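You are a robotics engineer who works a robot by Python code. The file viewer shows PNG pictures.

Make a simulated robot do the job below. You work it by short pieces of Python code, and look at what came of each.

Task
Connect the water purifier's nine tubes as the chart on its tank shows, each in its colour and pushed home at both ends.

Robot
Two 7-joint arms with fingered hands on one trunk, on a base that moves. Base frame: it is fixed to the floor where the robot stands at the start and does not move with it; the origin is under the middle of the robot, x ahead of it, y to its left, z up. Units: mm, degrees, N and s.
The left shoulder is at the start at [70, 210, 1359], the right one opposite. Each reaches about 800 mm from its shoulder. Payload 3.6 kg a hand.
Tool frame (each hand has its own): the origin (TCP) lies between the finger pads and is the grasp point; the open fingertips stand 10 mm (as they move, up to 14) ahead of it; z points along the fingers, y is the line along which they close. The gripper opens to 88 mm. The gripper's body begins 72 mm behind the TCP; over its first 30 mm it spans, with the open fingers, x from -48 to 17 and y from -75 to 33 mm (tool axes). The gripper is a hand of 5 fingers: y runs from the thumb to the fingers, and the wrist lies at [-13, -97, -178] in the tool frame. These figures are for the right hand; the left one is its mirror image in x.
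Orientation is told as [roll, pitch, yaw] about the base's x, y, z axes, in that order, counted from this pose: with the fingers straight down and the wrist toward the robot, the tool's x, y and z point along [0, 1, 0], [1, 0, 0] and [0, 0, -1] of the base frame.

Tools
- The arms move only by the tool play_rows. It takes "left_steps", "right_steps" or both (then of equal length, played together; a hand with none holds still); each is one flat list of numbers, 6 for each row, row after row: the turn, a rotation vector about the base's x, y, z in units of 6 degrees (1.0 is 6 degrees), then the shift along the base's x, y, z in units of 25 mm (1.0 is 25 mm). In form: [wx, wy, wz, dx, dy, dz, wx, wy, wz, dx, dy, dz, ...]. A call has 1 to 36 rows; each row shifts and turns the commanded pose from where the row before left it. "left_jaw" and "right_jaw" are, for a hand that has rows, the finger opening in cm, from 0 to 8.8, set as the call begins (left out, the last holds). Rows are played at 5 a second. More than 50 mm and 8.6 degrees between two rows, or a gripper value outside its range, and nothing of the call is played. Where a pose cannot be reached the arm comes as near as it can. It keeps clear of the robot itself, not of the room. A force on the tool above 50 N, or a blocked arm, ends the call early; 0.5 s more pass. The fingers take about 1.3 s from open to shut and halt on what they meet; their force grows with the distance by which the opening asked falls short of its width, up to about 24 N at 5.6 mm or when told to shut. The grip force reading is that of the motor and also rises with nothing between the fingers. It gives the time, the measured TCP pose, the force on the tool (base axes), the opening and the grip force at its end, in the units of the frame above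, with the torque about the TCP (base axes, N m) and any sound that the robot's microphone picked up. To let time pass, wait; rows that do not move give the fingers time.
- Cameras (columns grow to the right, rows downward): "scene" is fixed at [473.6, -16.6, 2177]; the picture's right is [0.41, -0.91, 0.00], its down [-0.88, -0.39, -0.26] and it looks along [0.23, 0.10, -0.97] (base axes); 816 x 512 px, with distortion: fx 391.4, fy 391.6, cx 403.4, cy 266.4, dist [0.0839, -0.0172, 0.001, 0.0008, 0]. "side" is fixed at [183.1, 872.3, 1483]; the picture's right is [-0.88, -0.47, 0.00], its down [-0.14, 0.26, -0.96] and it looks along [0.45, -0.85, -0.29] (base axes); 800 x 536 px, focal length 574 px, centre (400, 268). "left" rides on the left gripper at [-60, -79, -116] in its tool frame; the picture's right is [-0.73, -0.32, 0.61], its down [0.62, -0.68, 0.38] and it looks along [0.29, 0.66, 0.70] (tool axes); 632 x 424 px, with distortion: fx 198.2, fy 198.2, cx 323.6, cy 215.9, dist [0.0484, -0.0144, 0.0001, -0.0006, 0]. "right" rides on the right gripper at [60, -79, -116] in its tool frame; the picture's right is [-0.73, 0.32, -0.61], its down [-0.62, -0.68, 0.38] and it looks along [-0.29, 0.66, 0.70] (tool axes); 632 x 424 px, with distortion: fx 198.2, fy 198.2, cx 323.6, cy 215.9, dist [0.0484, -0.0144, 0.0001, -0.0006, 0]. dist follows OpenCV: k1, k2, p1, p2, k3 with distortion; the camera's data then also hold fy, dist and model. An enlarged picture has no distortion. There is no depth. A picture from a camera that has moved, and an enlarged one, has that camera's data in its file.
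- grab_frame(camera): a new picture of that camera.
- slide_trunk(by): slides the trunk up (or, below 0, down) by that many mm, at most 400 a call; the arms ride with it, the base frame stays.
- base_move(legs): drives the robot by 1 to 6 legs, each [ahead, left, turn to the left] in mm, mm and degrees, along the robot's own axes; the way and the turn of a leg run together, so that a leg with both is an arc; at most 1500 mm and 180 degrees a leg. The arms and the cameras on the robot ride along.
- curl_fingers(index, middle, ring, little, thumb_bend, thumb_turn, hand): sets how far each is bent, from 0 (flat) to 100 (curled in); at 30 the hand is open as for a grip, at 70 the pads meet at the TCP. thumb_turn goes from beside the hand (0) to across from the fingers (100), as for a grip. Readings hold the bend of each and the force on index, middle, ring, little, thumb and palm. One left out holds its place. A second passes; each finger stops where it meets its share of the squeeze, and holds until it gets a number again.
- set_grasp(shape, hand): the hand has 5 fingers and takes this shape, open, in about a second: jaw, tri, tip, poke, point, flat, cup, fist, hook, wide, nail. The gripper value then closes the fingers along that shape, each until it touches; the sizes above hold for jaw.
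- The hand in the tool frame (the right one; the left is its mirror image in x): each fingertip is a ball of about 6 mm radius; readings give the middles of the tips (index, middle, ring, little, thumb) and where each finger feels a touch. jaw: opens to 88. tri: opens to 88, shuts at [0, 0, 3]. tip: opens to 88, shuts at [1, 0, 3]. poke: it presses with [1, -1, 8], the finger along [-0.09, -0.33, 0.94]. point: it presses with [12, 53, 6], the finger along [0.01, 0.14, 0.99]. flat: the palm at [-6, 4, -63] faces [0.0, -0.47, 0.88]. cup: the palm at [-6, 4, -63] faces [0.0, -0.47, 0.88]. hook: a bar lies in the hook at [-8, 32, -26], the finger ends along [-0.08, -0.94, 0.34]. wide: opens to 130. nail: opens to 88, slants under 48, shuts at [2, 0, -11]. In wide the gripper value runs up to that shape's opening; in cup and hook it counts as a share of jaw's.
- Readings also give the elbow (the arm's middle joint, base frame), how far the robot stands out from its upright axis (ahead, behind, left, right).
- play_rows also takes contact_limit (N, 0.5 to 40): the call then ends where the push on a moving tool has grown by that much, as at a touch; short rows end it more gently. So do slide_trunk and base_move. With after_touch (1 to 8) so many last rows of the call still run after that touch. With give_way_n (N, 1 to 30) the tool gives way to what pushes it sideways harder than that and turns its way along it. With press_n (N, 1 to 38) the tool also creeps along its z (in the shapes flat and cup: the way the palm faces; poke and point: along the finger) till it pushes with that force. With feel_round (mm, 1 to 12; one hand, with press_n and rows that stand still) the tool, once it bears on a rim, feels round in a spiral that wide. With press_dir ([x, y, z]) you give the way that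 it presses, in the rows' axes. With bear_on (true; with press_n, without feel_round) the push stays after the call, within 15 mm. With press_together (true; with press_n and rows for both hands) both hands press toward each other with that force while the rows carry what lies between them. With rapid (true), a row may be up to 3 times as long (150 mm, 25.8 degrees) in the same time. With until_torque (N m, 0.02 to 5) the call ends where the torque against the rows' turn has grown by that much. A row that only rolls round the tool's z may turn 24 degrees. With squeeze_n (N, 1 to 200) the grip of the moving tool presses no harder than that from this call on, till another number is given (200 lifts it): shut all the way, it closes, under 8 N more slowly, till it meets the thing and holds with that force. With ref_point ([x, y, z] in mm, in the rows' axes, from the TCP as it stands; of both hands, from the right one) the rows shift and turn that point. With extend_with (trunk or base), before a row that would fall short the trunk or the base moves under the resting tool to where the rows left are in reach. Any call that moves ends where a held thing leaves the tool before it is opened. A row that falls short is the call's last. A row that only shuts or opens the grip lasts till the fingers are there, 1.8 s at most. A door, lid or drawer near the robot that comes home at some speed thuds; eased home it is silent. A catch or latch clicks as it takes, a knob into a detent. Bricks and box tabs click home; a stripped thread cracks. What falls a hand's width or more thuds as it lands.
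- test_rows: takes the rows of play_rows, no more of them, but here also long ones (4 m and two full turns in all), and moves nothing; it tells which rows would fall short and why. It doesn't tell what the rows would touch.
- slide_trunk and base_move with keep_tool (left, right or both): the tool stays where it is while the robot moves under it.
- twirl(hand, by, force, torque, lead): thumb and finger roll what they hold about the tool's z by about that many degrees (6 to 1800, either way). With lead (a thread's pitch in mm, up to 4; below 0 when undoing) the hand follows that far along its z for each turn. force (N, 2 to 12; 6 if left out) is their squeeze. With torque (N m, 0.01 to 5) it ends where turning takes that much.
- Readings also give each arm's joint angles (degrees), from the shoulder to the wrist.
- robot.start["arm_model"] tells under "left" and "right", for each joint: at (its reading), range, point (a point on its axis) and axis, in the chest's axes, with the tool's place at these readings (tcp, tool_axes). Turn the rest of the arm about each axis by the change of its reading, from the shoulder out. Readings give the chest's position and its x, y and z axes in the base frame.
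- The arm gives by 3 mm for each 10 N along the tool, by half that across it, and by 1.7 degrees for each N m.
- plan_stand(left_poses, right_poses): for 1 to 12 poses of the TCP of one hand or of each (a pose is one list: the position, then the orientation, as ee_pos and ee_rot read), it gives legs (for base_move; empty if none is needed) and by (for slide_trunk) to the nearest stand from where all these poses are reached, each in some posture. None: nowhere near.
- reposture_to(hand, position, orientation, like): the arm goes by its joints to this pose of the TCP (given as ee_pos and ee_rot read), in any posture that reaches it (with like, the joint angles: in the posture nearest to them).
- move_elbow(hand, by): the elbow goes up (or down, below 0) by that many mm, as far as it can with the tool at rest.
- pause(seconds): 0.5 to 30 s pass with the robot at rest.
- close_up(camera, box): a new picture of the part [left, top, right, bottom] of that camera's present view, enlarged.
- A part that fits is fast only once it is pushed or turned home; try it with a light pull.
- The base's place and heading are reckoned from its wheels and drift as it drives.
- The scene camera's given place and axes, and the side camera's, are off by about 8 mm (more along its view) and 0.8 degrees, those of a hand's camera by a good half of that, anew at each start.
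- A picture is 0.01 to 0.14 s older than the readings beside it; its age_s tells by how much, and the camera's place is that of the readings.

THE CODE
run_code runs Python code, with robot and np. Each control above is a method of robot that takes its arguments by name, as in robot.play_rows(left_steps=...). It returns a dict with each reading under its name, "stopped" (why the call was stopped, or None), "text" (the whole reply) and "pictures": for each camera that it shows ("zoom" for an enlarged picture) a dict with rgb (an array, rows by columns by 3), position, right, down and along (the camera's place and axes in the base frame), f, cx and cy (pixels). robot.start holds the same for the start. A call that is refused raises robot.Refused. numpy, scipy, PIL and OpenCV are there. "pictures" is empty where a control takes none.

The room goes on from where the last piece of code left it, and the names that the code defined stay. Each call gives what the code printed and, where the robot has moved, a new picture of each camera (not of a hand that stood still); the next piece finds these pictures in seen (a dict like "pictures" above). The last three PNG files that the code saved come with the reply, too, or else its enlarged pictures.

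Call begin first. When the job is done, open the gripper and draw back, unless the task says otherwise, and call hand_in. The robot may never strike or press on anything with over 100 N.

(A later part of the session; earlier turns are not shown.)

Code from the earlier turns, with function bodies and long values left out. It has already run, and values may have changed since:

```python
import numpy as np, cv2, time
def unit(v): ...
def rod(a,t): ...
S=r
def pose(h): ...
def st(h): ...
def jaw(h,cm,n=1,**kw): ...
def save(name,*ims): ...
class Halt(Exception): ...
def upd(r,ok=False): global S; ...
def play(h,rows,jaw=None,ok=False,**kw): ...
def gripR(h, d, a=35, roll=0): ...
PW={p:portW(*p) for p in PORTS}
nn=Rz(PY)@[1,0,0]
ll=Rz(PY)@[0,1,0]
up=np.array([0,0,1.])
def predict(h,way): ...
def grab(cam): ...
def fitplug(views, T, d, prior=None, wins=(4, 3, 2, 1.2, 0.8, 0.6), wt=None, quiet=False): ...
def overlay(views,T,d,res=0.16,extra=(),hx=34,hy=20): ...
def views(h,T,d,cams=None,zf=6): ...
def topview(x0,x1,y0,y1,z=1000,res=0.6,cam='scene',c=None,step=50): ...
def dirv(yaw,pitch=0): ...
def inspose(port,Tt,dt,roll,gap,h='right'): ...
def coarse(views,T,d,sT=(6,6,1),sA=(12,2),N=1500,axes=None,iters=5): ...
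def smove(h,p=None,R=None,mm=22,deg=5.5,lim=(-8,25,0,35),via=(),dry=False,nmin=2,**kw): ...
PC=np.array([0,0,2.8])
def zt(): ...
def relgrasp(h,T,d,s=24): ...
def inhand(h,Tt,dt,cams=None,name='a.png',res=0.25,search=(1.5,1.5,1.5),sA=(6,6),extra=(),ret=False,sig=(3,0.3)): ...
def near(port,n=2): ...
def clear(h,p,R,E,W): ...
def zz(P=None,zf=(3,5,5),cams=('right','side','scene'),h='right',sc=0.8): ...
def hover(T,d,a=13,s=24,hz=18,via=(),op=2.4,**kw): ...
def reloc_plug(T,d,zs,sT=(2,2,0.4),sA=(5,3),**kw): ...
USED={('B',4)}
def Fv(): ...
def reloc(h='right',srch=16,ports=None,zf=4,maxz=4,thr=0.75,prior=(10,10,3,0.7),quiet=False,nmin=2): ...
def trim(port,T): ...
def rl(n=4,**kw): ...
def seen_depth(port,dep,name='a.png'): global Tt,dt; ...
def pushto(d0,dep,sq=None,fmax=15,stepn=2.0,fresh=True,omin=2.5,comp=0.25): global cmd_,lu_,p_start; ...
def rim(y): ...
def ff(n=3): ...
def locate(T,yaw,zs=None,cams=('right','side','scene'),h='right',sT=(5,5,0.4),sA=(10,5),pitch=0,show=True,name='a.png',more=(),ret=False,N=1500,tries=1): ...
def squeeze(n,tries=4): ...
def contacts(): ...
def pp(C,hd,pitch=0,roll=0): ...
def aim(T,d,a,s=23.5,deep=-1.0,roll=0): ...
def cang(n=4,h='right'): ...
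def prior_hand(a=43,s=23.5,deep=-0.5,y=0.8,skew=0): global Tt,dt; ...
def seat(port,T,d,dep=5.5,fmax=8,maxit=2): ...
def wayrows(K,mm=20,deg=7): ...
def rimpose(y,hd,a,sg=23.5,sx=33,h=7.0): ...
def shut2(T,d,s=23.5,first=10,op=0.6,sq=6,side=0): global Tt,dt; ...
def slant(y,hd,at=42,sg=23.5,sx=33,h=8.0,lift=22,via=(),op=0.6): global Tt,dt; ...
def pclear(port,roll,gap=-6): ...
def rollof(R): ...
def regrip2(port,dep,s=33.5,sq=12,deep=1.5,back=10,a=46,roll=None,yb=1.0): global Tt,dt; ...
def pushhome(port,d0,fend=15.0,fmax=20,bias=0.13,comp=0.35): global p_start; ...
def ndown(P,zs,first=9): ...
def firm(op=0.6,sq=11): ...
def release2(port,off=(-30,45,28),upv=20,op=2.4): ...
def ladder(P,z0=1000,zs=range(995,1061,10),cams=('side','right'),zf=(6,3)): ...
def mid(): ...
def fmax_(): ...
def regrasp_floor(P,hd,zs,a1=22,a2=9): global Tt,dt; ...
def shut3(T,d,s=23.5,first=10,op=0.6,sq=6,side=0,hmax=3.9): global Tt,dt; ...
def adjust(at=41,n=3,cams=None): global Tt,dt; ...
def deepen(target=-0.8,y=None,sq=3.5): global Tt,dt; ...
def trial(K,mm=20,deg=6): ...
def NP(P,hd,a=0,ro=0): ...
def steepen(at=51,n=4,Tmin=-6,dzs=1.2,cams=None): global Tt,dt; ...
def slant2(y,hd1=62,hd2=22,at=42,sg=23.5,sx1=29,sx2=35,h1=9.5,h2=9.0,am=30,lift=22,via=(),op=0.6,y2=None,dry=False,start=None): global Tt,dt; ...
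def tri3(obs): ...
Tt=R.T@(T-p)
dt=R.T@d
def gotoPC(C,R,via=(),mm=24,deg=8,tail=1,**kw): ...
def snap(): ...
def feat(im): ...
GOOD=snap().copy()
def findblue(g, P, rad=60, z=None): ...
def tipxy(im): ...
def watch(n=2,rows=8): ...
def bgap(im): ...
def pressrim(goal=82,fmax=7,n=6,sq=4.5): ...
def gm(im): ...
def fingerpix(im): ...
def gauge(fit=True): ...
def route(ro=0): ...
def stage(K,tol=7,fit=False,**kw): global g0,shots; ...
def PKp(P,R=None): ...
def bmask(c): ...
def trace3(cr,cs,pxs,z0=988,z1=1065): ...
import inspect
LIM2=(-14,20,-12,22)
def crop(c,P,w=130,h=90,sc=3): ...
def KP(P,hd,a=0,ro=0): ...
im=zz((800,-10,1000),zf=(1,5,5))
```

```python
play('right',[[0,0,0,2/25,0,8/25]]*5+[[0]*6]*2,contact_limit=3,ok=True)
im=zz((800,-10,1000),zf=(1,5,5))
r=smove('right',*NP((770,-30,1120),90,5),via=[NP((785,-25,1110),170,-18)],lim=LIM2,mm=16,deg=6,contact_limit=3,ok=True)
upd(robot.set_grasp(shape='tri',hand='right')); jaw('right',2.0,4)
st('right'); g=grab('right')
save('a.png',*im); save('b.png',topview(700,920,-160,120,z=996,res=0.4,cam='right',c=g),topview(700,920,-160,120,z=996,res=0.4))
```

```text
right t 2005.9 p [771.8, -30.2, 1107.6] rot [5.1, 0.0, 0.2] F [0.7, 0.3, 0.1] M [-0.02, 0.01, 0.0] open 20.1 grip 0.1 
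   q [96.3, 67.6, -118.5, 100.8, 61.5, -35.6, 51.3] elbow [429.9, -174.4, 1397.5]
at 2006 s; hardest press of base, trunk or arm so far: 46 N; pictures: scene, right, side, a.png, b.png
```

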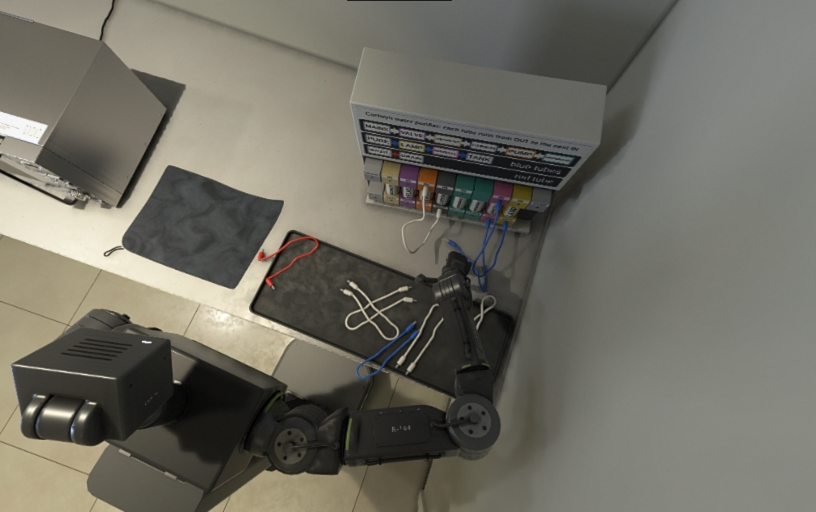

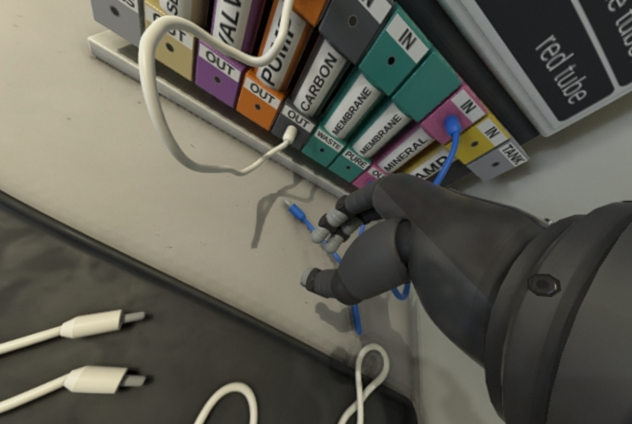

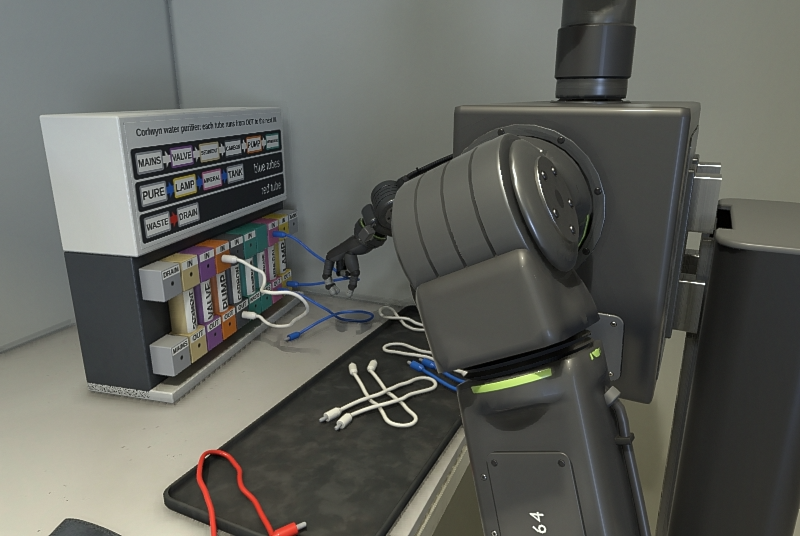

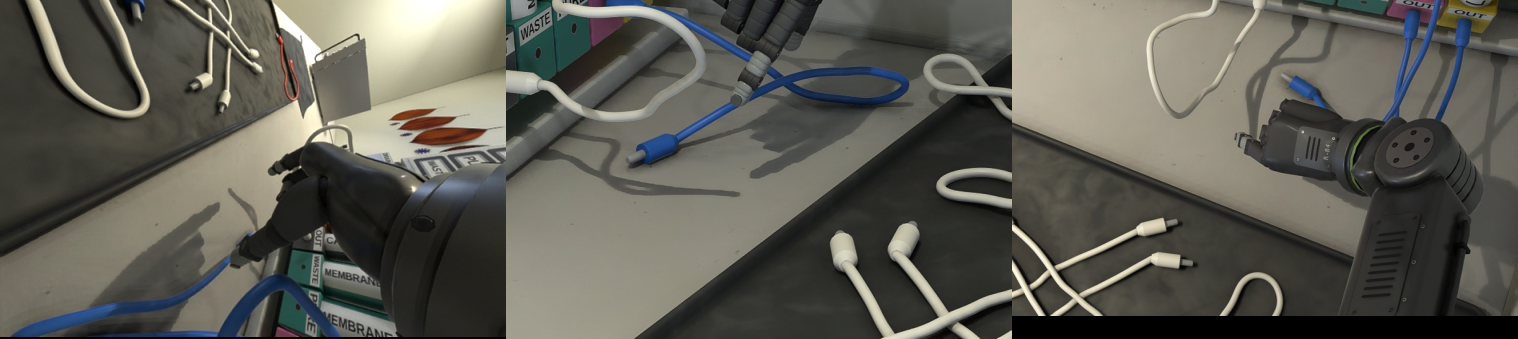

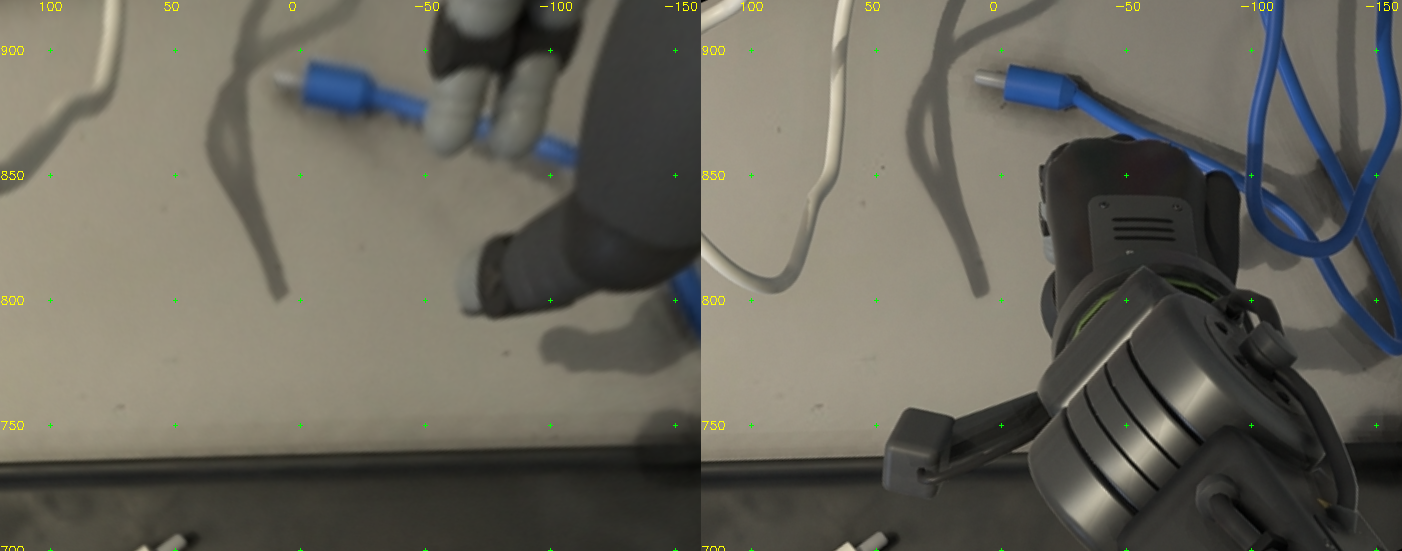

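```python
rl()
T,d=locate((889,9,995),80,None,sT=(4,4,3),sA=(8,12),pitch=-10,N=5000)
print(T,d,zt(),(T-d*23.5)[2]-zt())
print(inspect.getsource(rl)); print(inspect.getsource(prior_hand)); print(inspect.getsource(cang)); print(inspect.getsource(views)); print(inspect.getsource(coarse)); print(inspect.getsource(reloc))
```

```text
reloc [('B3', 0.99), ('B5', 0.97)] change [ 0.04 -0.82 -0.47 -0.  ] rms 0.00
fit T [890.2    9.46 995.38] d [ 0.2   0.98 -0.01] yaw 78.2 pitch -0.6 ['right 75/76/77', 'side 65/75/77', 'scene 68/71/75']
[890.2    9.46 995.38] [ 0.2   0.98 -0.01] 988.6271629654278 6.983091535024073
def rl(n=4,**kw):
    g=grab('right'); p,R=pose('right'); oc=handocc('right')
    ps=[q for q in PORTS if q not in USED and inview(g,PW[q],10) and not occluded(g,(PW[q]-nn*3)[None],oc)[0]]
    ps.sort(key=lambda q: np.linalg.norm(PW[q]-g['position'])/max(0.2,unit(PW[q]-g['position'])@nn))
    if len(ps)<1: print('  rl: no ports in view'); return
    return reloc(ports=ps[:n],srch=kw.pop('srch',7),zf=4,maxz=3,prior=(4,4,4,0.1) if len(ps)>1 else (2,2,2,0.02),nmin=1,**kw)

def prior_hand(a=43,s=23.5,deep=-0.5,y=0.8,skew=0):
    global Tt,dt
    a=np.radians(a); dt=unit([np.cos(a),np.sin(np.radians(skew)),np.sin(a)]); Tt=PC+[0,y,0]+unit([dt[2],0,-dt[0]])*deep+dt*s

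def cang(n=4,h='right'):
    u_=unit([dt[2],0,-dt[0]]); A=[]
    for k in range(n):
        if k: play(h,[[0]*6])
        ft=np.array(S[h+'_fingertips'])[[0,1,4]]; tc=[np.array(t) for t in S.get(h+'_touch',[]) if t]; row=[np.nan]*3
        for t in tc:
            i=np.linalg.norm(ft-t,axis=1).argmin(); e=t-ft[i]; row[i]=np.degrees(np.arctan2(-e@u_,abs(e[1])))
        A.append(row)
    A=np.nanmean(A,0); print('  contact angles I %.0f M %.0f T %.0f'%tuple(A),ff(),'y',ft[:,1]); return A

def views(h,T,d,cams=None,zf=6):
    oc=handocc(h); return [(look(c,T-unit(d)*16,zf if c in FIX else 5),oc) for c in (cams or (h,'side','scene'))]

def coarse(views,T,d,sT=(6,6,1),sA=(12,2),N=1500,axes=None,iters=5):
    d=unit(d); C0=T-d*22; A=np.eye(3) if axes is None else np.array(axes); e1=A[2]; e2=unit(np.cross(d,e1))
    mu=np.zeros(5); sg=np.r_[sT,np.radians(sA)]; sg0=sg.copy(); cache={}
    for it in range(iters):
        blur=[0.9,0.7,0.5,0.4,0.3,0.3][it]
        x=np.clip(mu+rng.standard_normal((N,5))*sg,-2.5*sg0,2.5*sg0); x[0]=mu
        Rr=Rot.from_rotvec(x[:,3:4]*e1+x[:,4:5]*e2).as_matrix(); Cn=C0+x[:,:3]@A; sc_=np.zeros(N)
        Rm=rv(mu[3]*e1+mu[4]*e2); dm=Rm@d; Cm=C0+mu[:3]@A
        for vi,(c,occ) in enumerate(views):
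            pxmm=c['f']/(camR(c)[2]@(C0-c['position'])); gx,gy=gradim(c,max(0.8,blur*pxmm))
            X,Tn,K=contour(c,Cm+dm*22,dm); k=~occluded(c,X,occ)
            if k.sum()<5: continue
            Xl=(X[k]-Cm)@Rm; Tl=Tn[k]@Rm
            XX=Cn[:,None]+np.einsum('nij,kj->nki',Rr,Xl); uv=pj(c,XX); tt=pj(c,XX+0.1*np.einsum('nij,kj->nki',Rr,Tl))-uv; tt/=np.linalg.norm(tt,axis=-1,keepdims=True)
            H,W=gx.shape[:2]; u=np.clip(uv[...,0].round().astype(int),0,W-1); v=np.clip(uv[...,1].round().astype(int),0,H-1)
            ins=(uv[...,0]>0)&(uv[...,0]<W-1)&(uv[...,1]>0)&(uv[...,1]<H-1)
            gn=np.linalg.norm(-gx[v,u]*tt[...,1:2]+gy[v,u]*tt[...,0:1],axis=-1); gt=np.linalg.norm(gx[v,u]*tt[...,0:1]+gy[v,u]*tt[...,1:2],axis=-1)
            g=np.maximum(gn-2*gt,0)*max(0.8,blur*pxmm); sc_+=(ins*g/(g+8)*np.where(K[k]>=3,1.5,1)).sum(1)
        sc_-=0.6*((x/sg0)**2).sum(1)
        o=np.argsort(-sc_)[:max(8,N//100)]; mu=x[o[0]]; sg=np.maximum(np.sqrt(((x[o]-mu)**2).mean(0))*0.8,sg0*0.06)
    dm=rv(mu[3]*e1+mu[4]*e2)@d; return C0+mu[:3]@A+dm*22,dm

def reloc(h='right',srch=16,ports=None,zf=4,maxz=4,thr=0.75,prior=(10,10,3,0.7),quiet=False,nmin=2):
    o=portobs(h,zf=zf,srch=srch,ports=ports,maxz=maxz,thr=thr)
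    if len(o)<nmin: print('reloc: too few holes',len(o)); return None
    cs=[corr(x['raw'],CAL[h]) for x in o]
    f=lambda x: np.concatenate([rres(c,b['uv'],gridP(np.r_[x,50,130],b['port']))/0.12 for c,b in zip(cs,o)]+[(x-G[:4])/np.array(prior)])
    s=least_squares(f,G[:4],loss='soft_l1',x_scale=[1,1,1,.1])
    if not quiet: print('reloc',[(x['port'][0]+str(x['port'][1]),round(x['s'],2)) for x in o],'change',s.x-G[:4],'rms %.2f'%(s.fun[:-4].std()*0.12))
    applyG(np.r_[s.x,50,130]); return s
at 2006 s; hardest press of base, trunk or arm so far: 46 N; pictures: a.png
```

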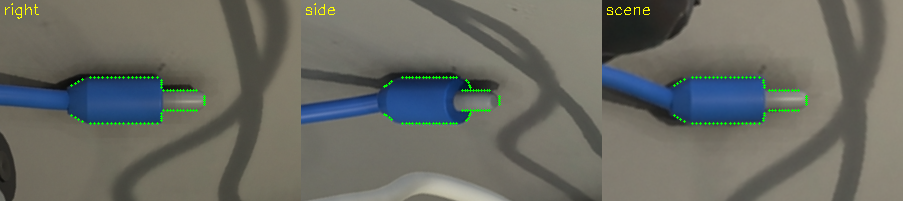

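```python
hover(T,d,a=11,s=22,hz=17,op=2.0,via=[(pose('right')[0]+[60,10,-20],gripR('right',dirv(80),11,-2))],lim=(-8,20,-12,22),contact_limit=4,ok=True)
st('right'); rl(); T,d=reloc_plug(T,d,zt(),name='a.png'); print(relgrasp('right',T,d,22))
```

```text
right t 2012.8 p [884.7, -12.0, 1013.9] rot [11.0, -2.0, -11.5] F [-0.2, -0.5, -1.1] M [-0.02, -0.01, -0.04] open 20.2 grip 0.1 
   q [79.2, 41.9, -115.7, 62.3, 66.7, -21.0, 60.4] elbow [531.5, -89.9, 1340.2]
reloc [('B3', 0.98), ('B5', 0.92), ('B6', 0.94), ('B2', 0.93)] change [-0.08  1.09  0.26  0.05] rms 0.03
fit T [889.79  10.83 996.35] d [0.19 0.98 0.01] yaw 79.0 pitch 0.7 ['right 45/51/77', 'side 65/68/77', 'scene 3/13/77']
[-2.04  0.01 14.95]
at 2013 s; hardest press of base, trunk or arm so far: 46 N; pictures: scene, right, side, a.png
```

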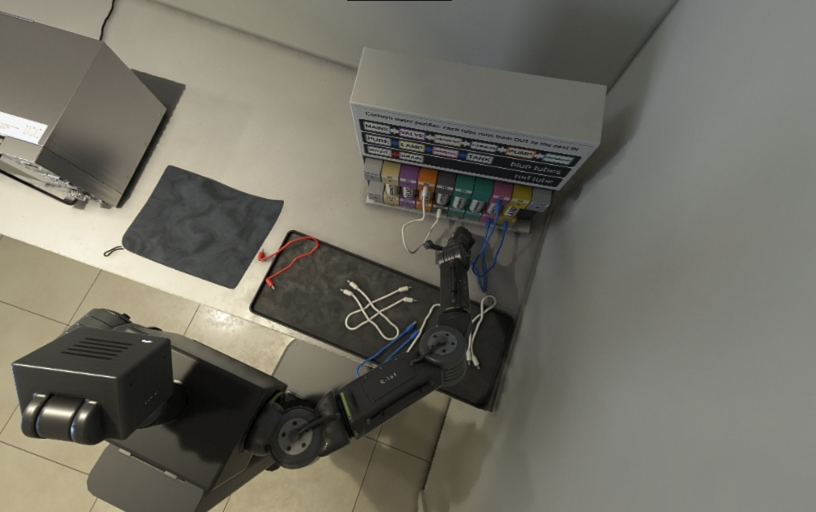

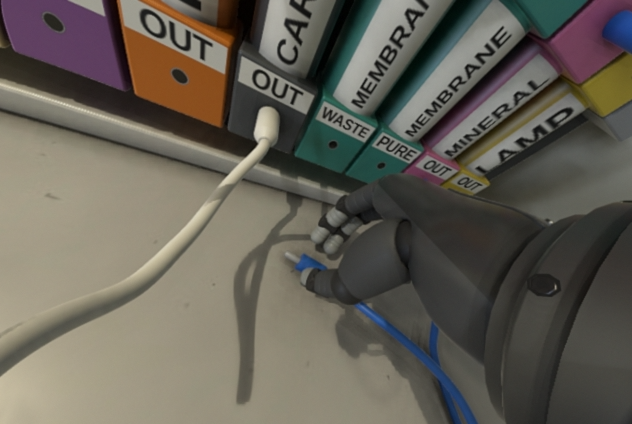

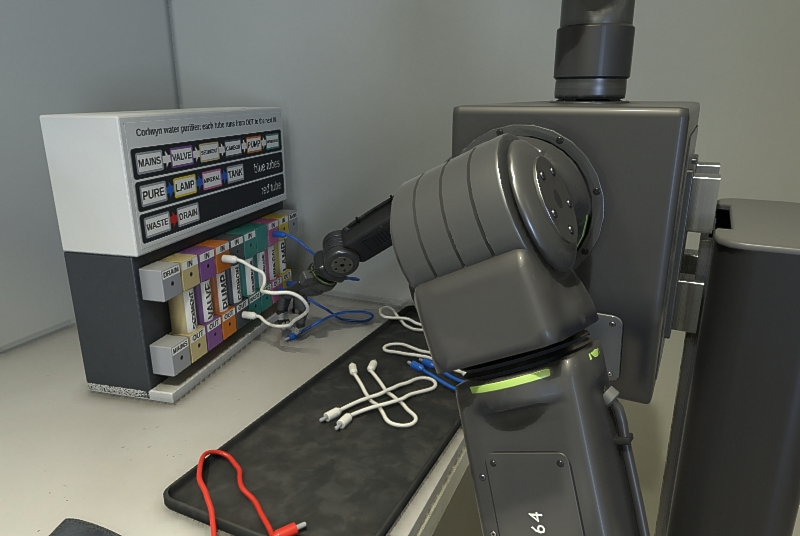

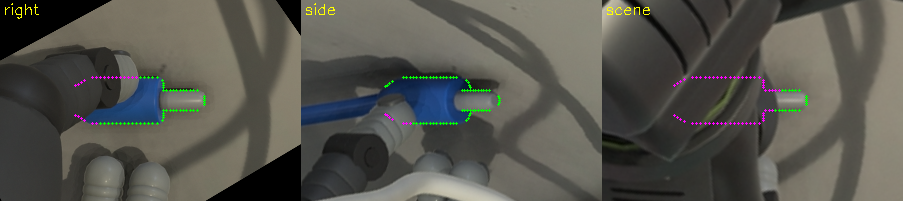

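```python
shut3(T,d,s=22,first=11,hmax=4.6)
slant(5,63,h=1016.2-rim(5)[2],sx=31,sg=22.5,at=46)
r=gauge(False); print(S['right_bend'],S['right_fingertips']); p,R=pose('right'); print(p+R@PC)
save('a.png',r[2],GOOD)
```

```text
>> stopped in row 6 (right hand): the force on the tool changed by as much as was asked; the commanded pose now lies on the row's line, as far along as the tool got
  rel at touch [-0.09 -1.85  1.91] PCz-Cz 2.0
  tips [[6.8, 11.3, 4.0], [-8.0, 11.7, 3.1], [-0.3, -11.2, 2.5]] touch [[6.6, 8.2, 3.9], [-9.9, 9.3, 6.1], [0.1, -5.9, 3.6]] f [3.1, 6.3, 0.0, 0.0, 5.8, 0.0] open 9.6 grip 6.2 t 2016.5
  at rim I 2.8 M 2.8 T 5.4 o 10.4 t 2019.1 [-0.7   0.47 -0.45]
  turned I 2.0 M 1.4 T 3.8 o 11.0 [0.0, 0.8, 2.7] [-1.21 -0.88 -1.45]
  contact angles I 17 M -27 T -11 I 2.2 M 1.4 T 4.1 o 11.0 y [11.4 11.  -9.5]
  gauge t2021.6 dI 36.8 dT 141.5 slope 28 row 141 (0.88 0.97) I 2.2 M 1.4 T 4.1 o 11.0 Fz 2.6
[65.0, 66.0, 100.0, 100.0, 66.0, 100.0] [[6.8, 11.4, 2.9], [-6.1, 11.0, 3.3], [-20.3, -4.5, -52.9], [-30.3, -4.8, -58.1], [-0.3, -9.5, 2.2]]
[ 735.79   11.8  1014.75]
at 2022 s; hardest press of base, trunk or arm so far: 46 N; pictures: scene, right, side, a.png
```

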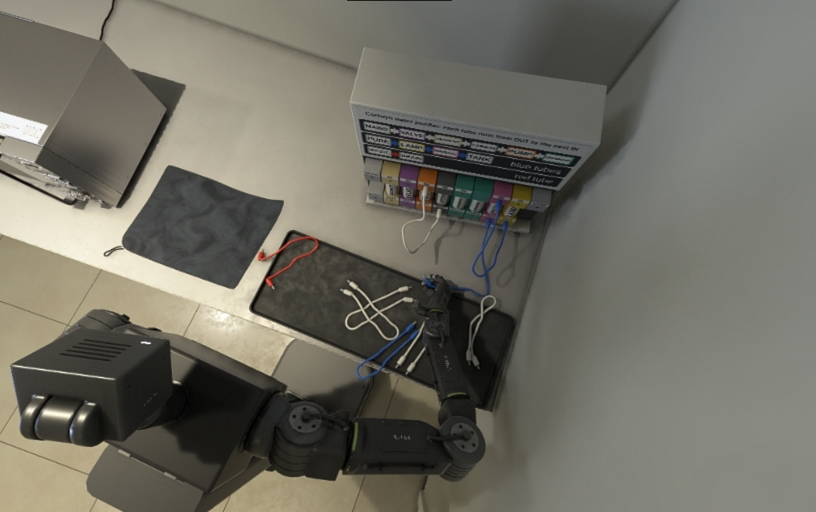

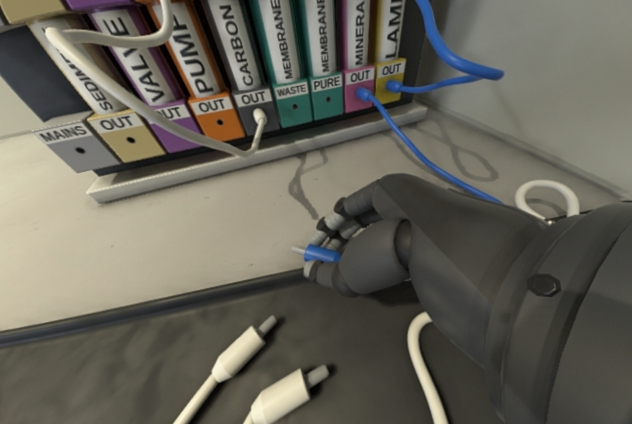

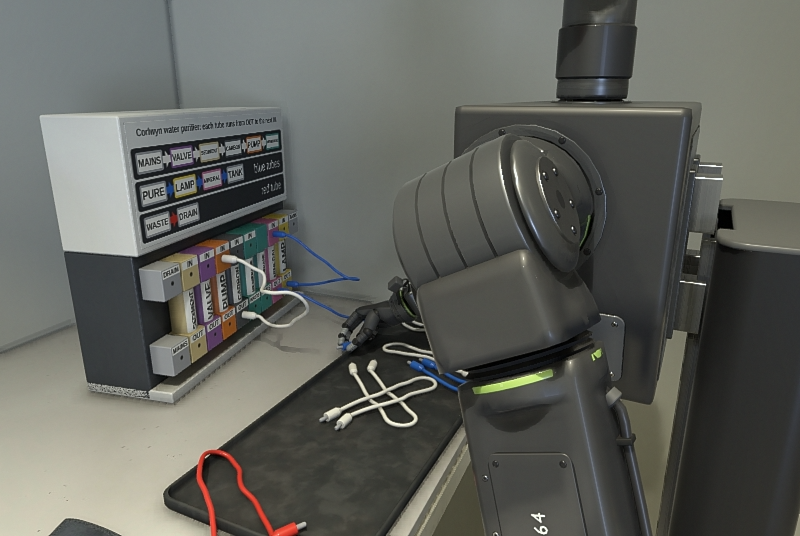

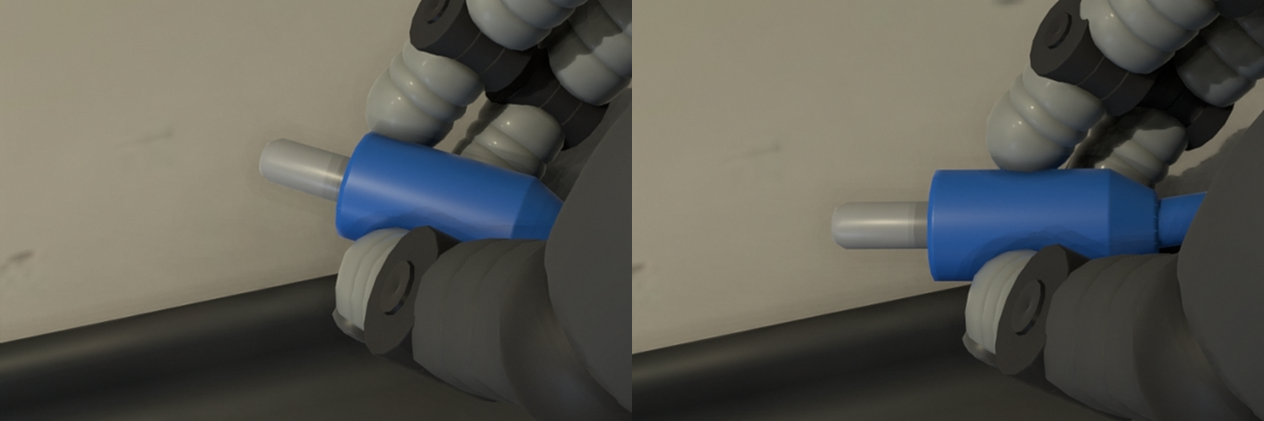

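```python
prior_hand(35,21,-0.5,1.0)
Tt,dt=inhand('right',Tt,dt,search=(2,2,1.5),sA=(10,8)); contacts(); p,R=pose('right'); print('world d',R@dt,'T',p+R@Tt, rim(5))
save('b.png',*zz(p+R@PC,zf=(3,6,6)))
```

```text
fit T [ 748.86   30.09 1016.13] d [0.49 0.87 0.06] yaw 60.7 pitch 3.7 ['right 18/24/73', 'side 46/52/77', 'scene 42/44/77']
  in hand: tip [16.5   3.44 17.74] a 42.1 skew 2.6 s 22.4 y 2.4 deep -0.0
  tips: I s16.8 y8.7 up4.5 r9.8 ang27 | M s26.1 y8.7 up-4.4 r9.8 ang-27 | R s74.9 y-4.6 up27.7 r28.1 ang81 | L s85.8 y-4.4 up24.9 r25.3 ang80 | T s23.4 y-11.9 up0.3 r11.9 ang1
  touch: s16.4 y5.4 up3.5 ang33 | s26.9 y4.8 up-2.1 ang-24 | s23.4 y-7.6 up0.6 ang5
world d [0.49 0.87 0.06] T [ 748.86   30.09 1016.13] [ 733.17    5.   1006.98]
at 2022 s; hardest press of base, trunk or arm so far: 46 N; pictures: a.png, b.png
```

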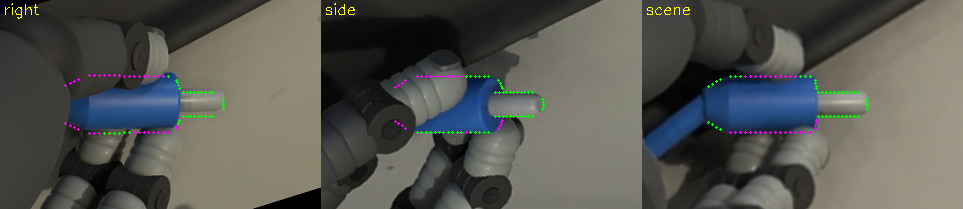

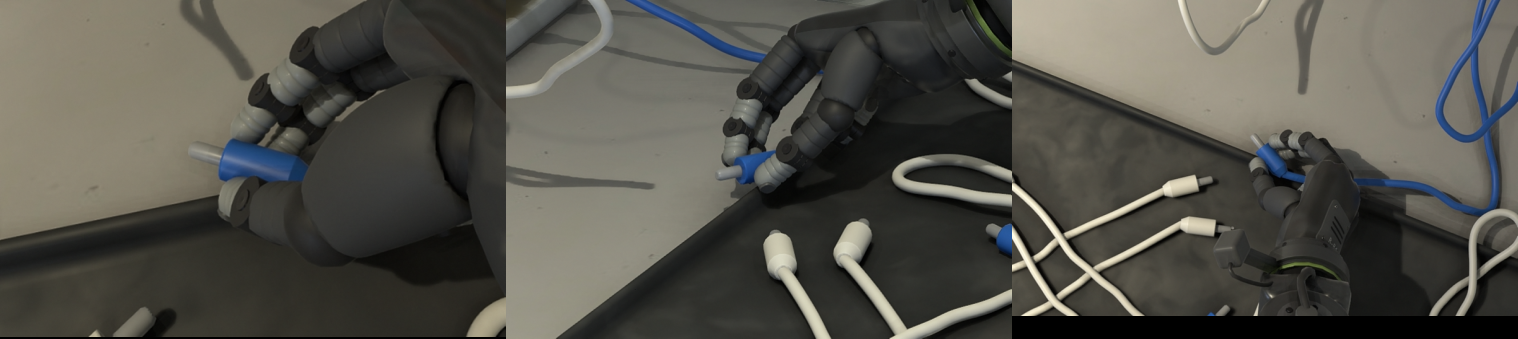

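```python
play('right',[[0,0,0,0,0,0.8/25]]+[[0]*6]*3,0.0,squeeze_n=10)
r1=gauge(False)
play('right',[[0,0,0,0,0,5/25]]*2+[[0]*6]*2)
r2=gauge(False); cang(2)
Tt,dt=inhand('right',Tt,dt,search=(1.5,1.5,1.5),sA=(7,6),name='b.png'); contacts()
r3=gauge(False); print(S['right_bend'])
save('a.png',r1[2],r3[2])
```

```text
gauge t2022.6 dI 30.5 dT 133.0 slope 26 row 139 (0.87 0.97) I 3.4 M 2.6 T 6.2 o 8.5 Fz 0.3
  gauge t2023.7 dI 31.5 dT 132.0 slope 26 row 141 (0.87 0.96) I 3.7 M 2.8 T 6.6 o 8.6 Fz -0.1
  contact angles I 17 M -30 T -5 I 3.7 M 2.7 T 6.7 o 8.6 y [ 12.5  10.6 -10.2]
fit T [ 748.86   29.93 1026.32] d [0.47 0.88 0.07] yaw 61.9 pitch 3.9 ['right 1/9/73', 'side 48/51/77', 'scene 47/51/77']
  in hand: tip [16.05  2.71 17.22] a 42.0 skew 1.5 s 21.6 y 2.1 deep 0.0
  tips: I s15.9 y10.2 up4.3 r11.1 ang23 | M s27.2 y8.6 up-5.5 r10.2 ang-33 | R s75.7 y-3.6 up29.6 r29.9 ang83 | L s86.2 y-5.8 up24.7 r25.4 ang77 | T s22.0 y-12.3 up0.1 r12.3 ang0
  touch: s17.0 y5.9 up2.9 ang26 | s26.1 y5.1 up-4.0 ang-38 | s22.2 y-7.7 up0.4 ang3
  gauge t2023.9 dI 31.5 dT 132.0 slope 26 row 141 (0.87 0.96) I 3.7 M 2.7 T 6.7 o 8.6 Fz -0.6
[65.0, 66.0, 100.0, 100.0, 67.0, 100.0]
at 2024 s; hardest press of base, trunk or arm so far: 46 N; pictures: scene, right, side, b.png, a.png
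```

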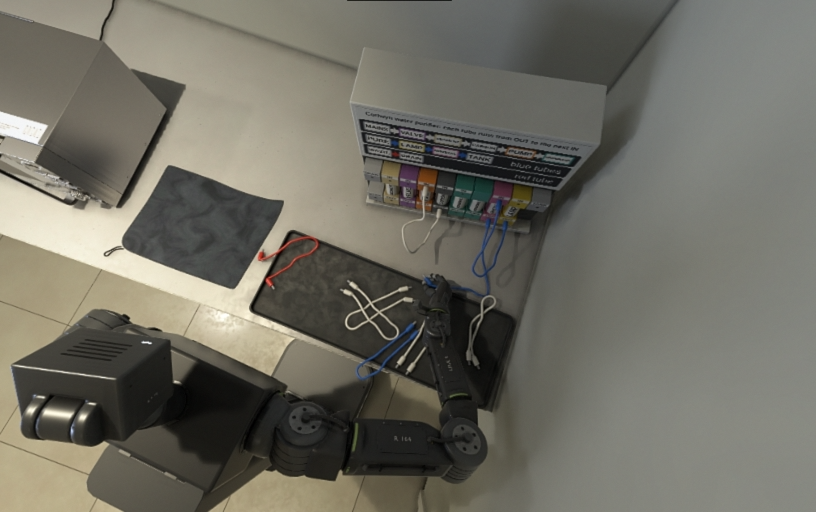

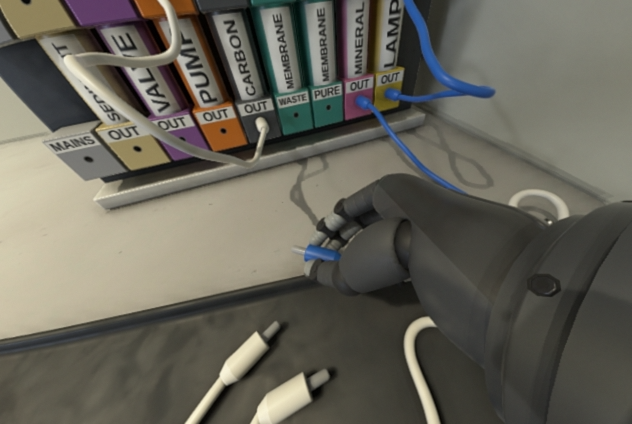

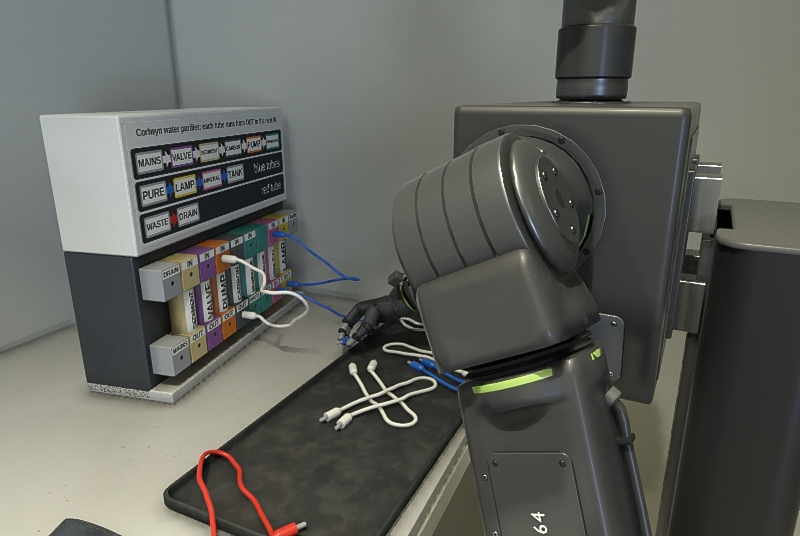

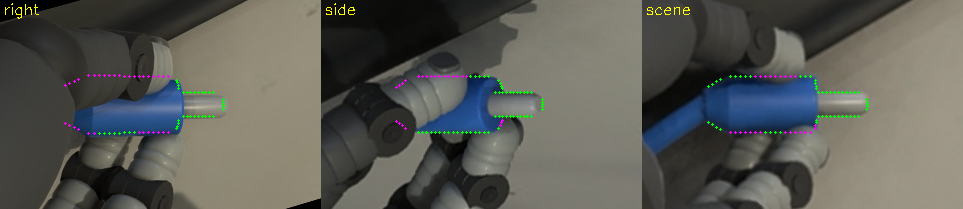

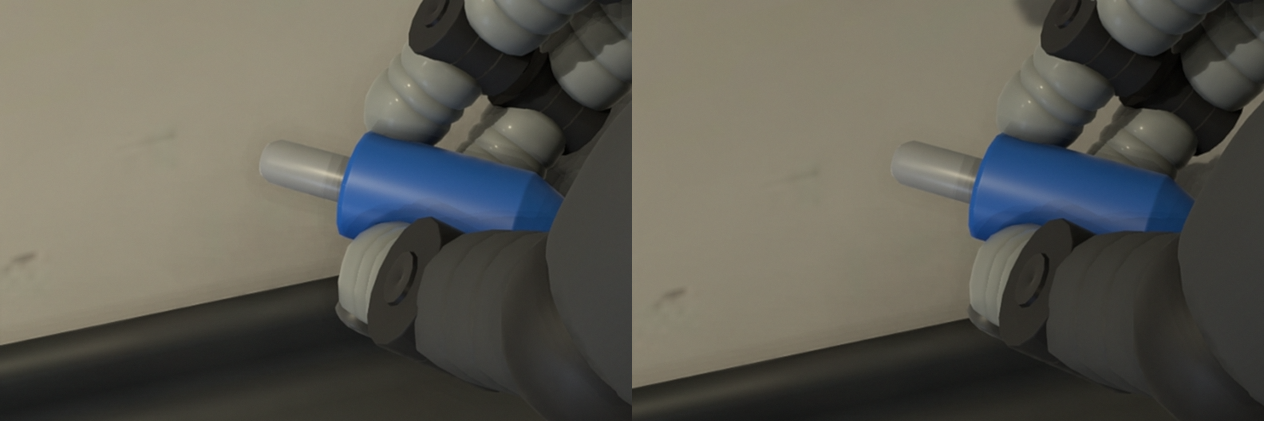

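```python
import time
port=('T',9); LIM=(-8,20,-12,16)
def route9(): return [pp((755,-15,1080),50,18),pp((770,-100,1150),28,38),pp((805,-175,1185),15,42),pp((870,-190,1198),12,28),pp((925,-193,1193),12,10,-5),inspose(port,Tt,dt,-8,10)]
K=[pose('right')]+route9(); rows=wayrows(K,mm=22,deg=6); print(len(rows))
print(robot.test_rows(right_steps=[float(x) for r in rows[:36] for x in r])['text'].split('\n')[0]); print(predict('right',K[1:]+[inspose(port,Tt,dt,-8,-7)]))
t0=time.time(); p,R=pose('right'); v=views('right',p+R@Tt,R@dt); t1=time.time()
T_,d_=coarse(v,p+R@Tt,R@dt,(1.5,1.5,1.5),(7,5),axes=R.T[[0,2,1]],N=500,iters=4); t2=time.time()
T_,d_=fitplug(v,T_,d_,None,wins=(1.5,0.9,0.6)); t3=time.time(); rl(); t4=time.time(); print(t1-t0,t2-t1,t3-t2,t4-t3)
```

```text
25
every row is in reach
(array([73.28, 97.52,  1.92, 33.16]), np.float64(1.0), array([ 67.93,  34.09, -50.63,  37.24,  14.85, -44.78, 102.51]), array([ 544.03,  -60.51, 1312.97]))
fit T [ 748.87   29.92 1026.32] d [0.47 0.88 0.07] yaw 61.8 pitch 3.9 ['right 1/12/73', 'side 48/51/77', 'scene 47/51/77']
reloc [('B5', 0.93), ('B6', 0.96)] change [0.49 0.12 1.62 0.01] rms 0.05
6.861218452453613 0.8540859222412109 0.19543886184692383 3.539780855178833
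at 2024 s; hardest press of base, trunk or arm so far: 46 N; pictures: scene, side, 5217_zoom.png, 5220_zoom.png, 5221_zoom.png
```

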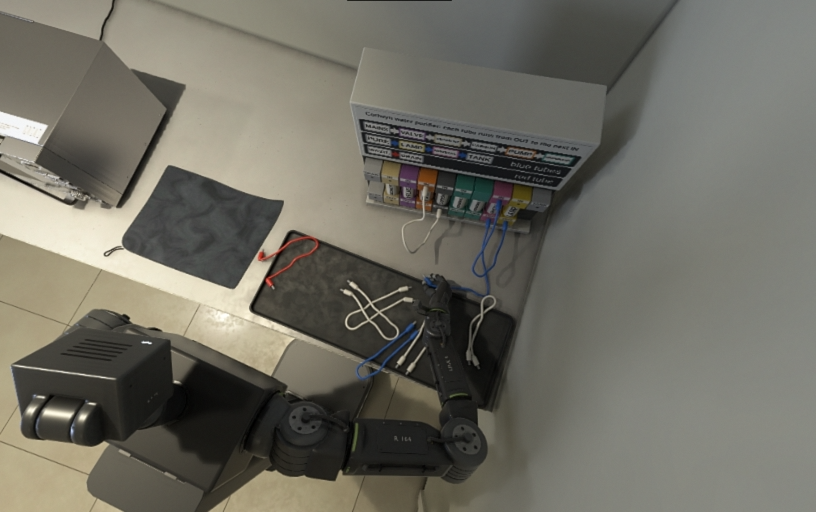

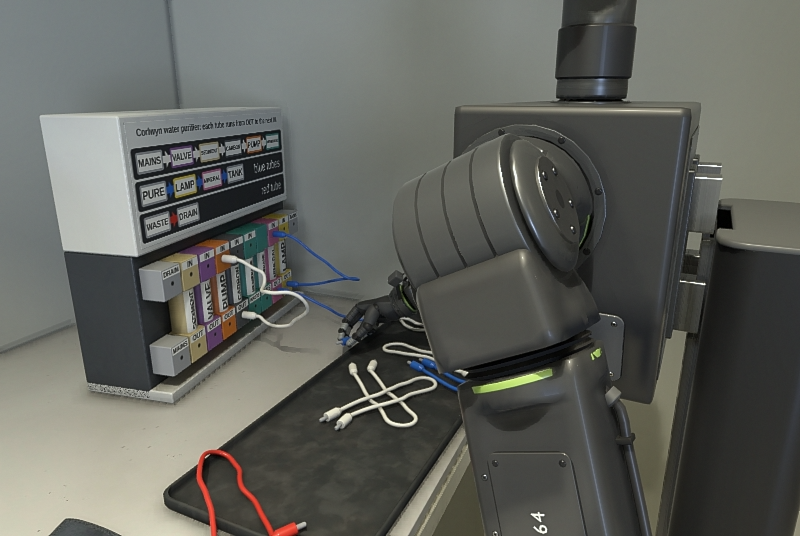

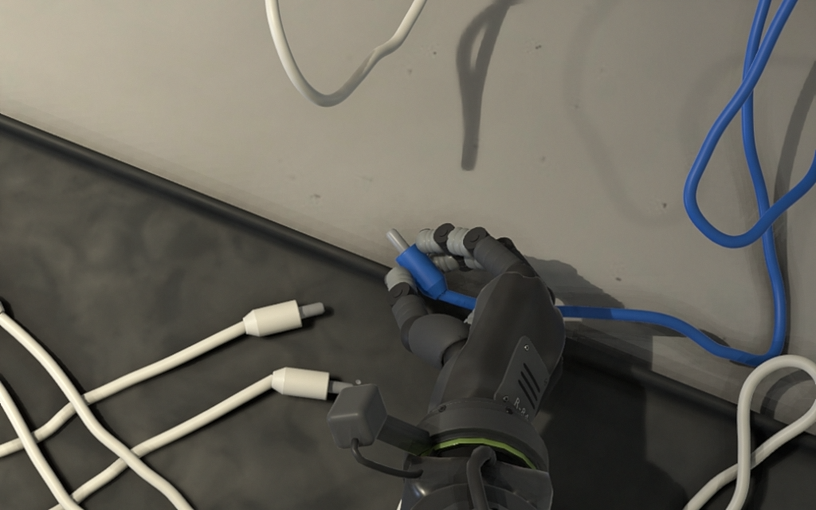

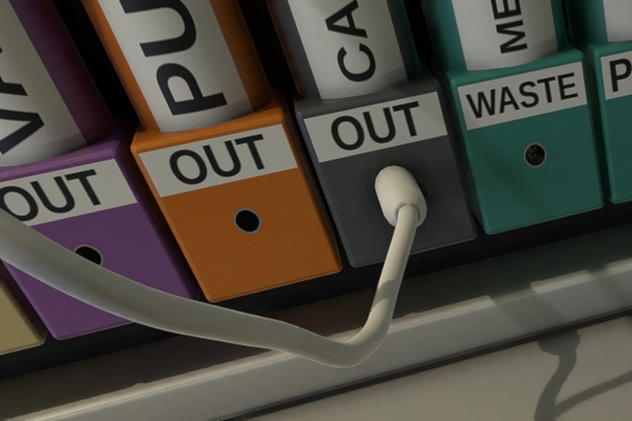

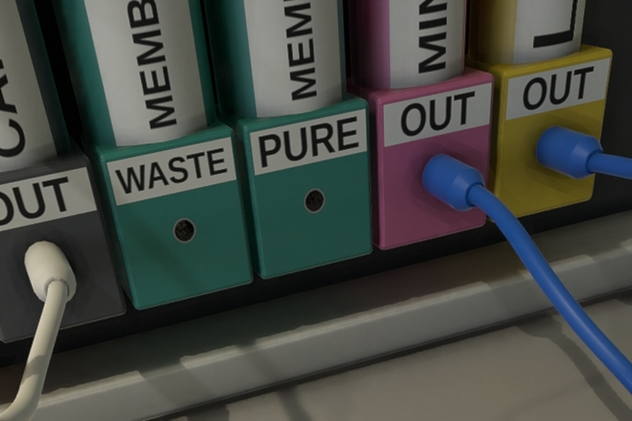

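```python
import io,contextlib
def falign(port,search=(1.5,1.5,1.5),sA=(7,6),N=500,cams=None,ports=None):
    global Tt,dt,last_im
    reloc(ports=ports or [q for q in near(port,3) if q not in USED][:3],srch=6,zf=4,maxz=2,prior=(1.5,1.5,1.5,0.05),thr=0.68,nmin=1)
    p,R=pose('right'); T0=p+R@Tt; d0=R@dt; v=views('right',T0,d0,cams)
    T,d=coarse(v,T0,d0,search,sA,axes=R.T[[0,2,1]],N=N,iters=4)
    T,d=fitplug(v,T,d,lambda T_,d_: np.r_[((T_-d_*25)-(T0-d0*25))/3,(d_-d0)/0.3],wins=(1.6,1.0,0.6)); Tt=R.T@(T-p); dt=R.T@d
    s_=(Tt-PC)@dt; o=Tt-dt*s_-PC; u_=unit([dt[2],0,-dt[0]]); e=T-PW[port]; a=np.degrees(np.arctan2(dt[2],dt[0]))
    print('  t%.1f a %.1f skew %.1f s %.1f y %.1f deep %.1f | gap %.1f left %.2f up %.2f nose left %.1f up %.1f |'%(S['time'],a,np.degrees(np.arcsin(dt[1])),s_,o[1],o@u_,-e@nn,e@ll,e[2],np.degrees(np.arcsin(d@ll)),np.degrees(np.arcsin(d[2]))),ff())
    FV.append((v,T,d)); return T,d,(22<a<68 and 16<s_<31 and abs(o@u_)<4.5 and S['right_opening']>4)
def showFV(name='a.png',port=None):
    ring=[] if port is None else [PW[port]+3.5*(ll*np.cos(t)+up*np.sin(t)) for t in np.arange(0,6.28,0.5)]
    ims=[overlay(v,T,d,res=0.25,hx=40,hy=24,extra=ring) for v,T,d in FV[-4:]]
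    if ims: W=max(i.shape[1] for i in ims); save(name,np.vstack([np.pad(i,((0,0),(0,W-i.shape[1]),(0,0))) for i in ims]))
def fcorrect(port,T,d,gap,wl=16,frac=1.0):
    p,R=pose('right'); w=np.cross(d,nn); Rc=rod(unit(w),frac*np.arcsin(min(1,np.linalg.norm(w)))); p1=PW[port]-nn*gap+Rc@(p-T); R1=Rc@R
    c=clear('right',p1,R1,np.array(S['right_elbow']),p1+R1@[-13,-97,-178.])
    if c[3]<wl or c[0]<-4 or c[1]<18: raise Halt('clearance %s'%c)
    play('right',wayrows([(p,R),(p1,R1)],mm=5,deg=3.5)+[[0]*6],contact_limit=None) if False else play('right',wayrows([(p,R),(p1,R1)],mm=5,deg=3.5)+[[0]*6])
def goin(port,rows,dep=6.3,fmax=8,wl=16,cams=None):
    global FV
    FV=[]; res=None
    try:
        if rows: play('right',rows+[[0]*6])
        T,d,ok=falign(port,(2,1.8,1.5),(9,7),N=700,cams=cams)
        for k in range(3):
            if not ok: raise Halt('grip not as expected')
            fcorrect(port,T,d,3.5,wl); T,d,ok=falign(port,(1,1,1),(4,3),N=350,cams=cams); e=T-PW[port]
            if ok and np.degrees(np.arccos(d@nn))<4.5 and np.hypot(e@ll,e[2])<2.2: break
        else: raise Halt('not aligned')
        g=trim(port,T); res=pushto(-g,dep,fmax=fmax)
    except Halt as e: print('HALT',e)
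    showFV('a.png',port); return res
K=[pose('right')]+route9(); rows=wayrows(K,mm=22,deg=6)
res=goin(port,rows)
if res: T,d=seen_depth(port,6.3,name='b.png')
st('right')
```

```text
reloc: too few holes 0
fit T [ 993.75 -184.23 1187.65] d [ 0.97  0.2  -0.16] yaw 12.0 pitch -9.1 ['right 6/7/71', 'side 29/31/71', 'scene 24/34/69']
  t2029.7 a 51.1 skew 0.3 s 23.9 y 2.6 deep 2.6 | gap 7.8 left 1.08 up -3.26 nose left -0.4 up -9.1 | I 4.0 M 3.5 T 6.6 o 7.9
reloc: too few holes 0
fit T [ 998.42 -185.34 1190.87] d [0.98 0.21 0.04] yaw 12.3 pitch 2.5 ['right 8/15/71', 'side 21/25/71', 'scene 30/32/71']
  t2032.1 a 48.8 skew 0.7 s 25.2 y 2.8 deep -0.4 | gap 3.5 left -1.01 up -0.04 nose left -0.1 up 2.5 | I 3.9 M 3.5 T 6.6 o 7.8
c1.5 e1.5 a3.5 Fn -0.3 Fy -0.3 Fx 0.4 o7.0
c3.5 e2.9 a3.6 Fn -1.3 Fy 0.2 Fx 0.3 o7.0
c5.5 e4.0 a5.7 Fn -2.8 Fy 0.3 Fx 0.1 o9.7
c7.5 e5.2 a6.6 Fn -4.1 Fy 0.0 Fx 0.2 o9.3
c9.5 e6.0 a8.2 Fn -6.1 Fy -1.0 Fx 0.9 o9.4
c11.5 e7.2 a8.7 Fn -7.3 Fy -0.9 Fx 1.4 o9.4
depth [4.5, 5.5, 0.1, 0.1, 10.4, 0.0]
  depth 7.0 nose left 3.3 up -0.1 | s 23.6 a 50.7
right t 2037.6 p [983.0, -186.6, 1191.5] rot [51.0, -8.3, -77.3] F [-8.0, -1.4, -1.7] M [0.0, 0.01, -0.02] open 9.4 grip 10.1 
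   q [58.4, 34.4, -34.7, 44.8, 2.5, -40.4, 107.4] elbow [528.3, -65.4, 1279.0]
at 2038 s; hardest press of base, trunk or arm so far: 46 N; pictures: scene, right, side, a.png, b.png
```

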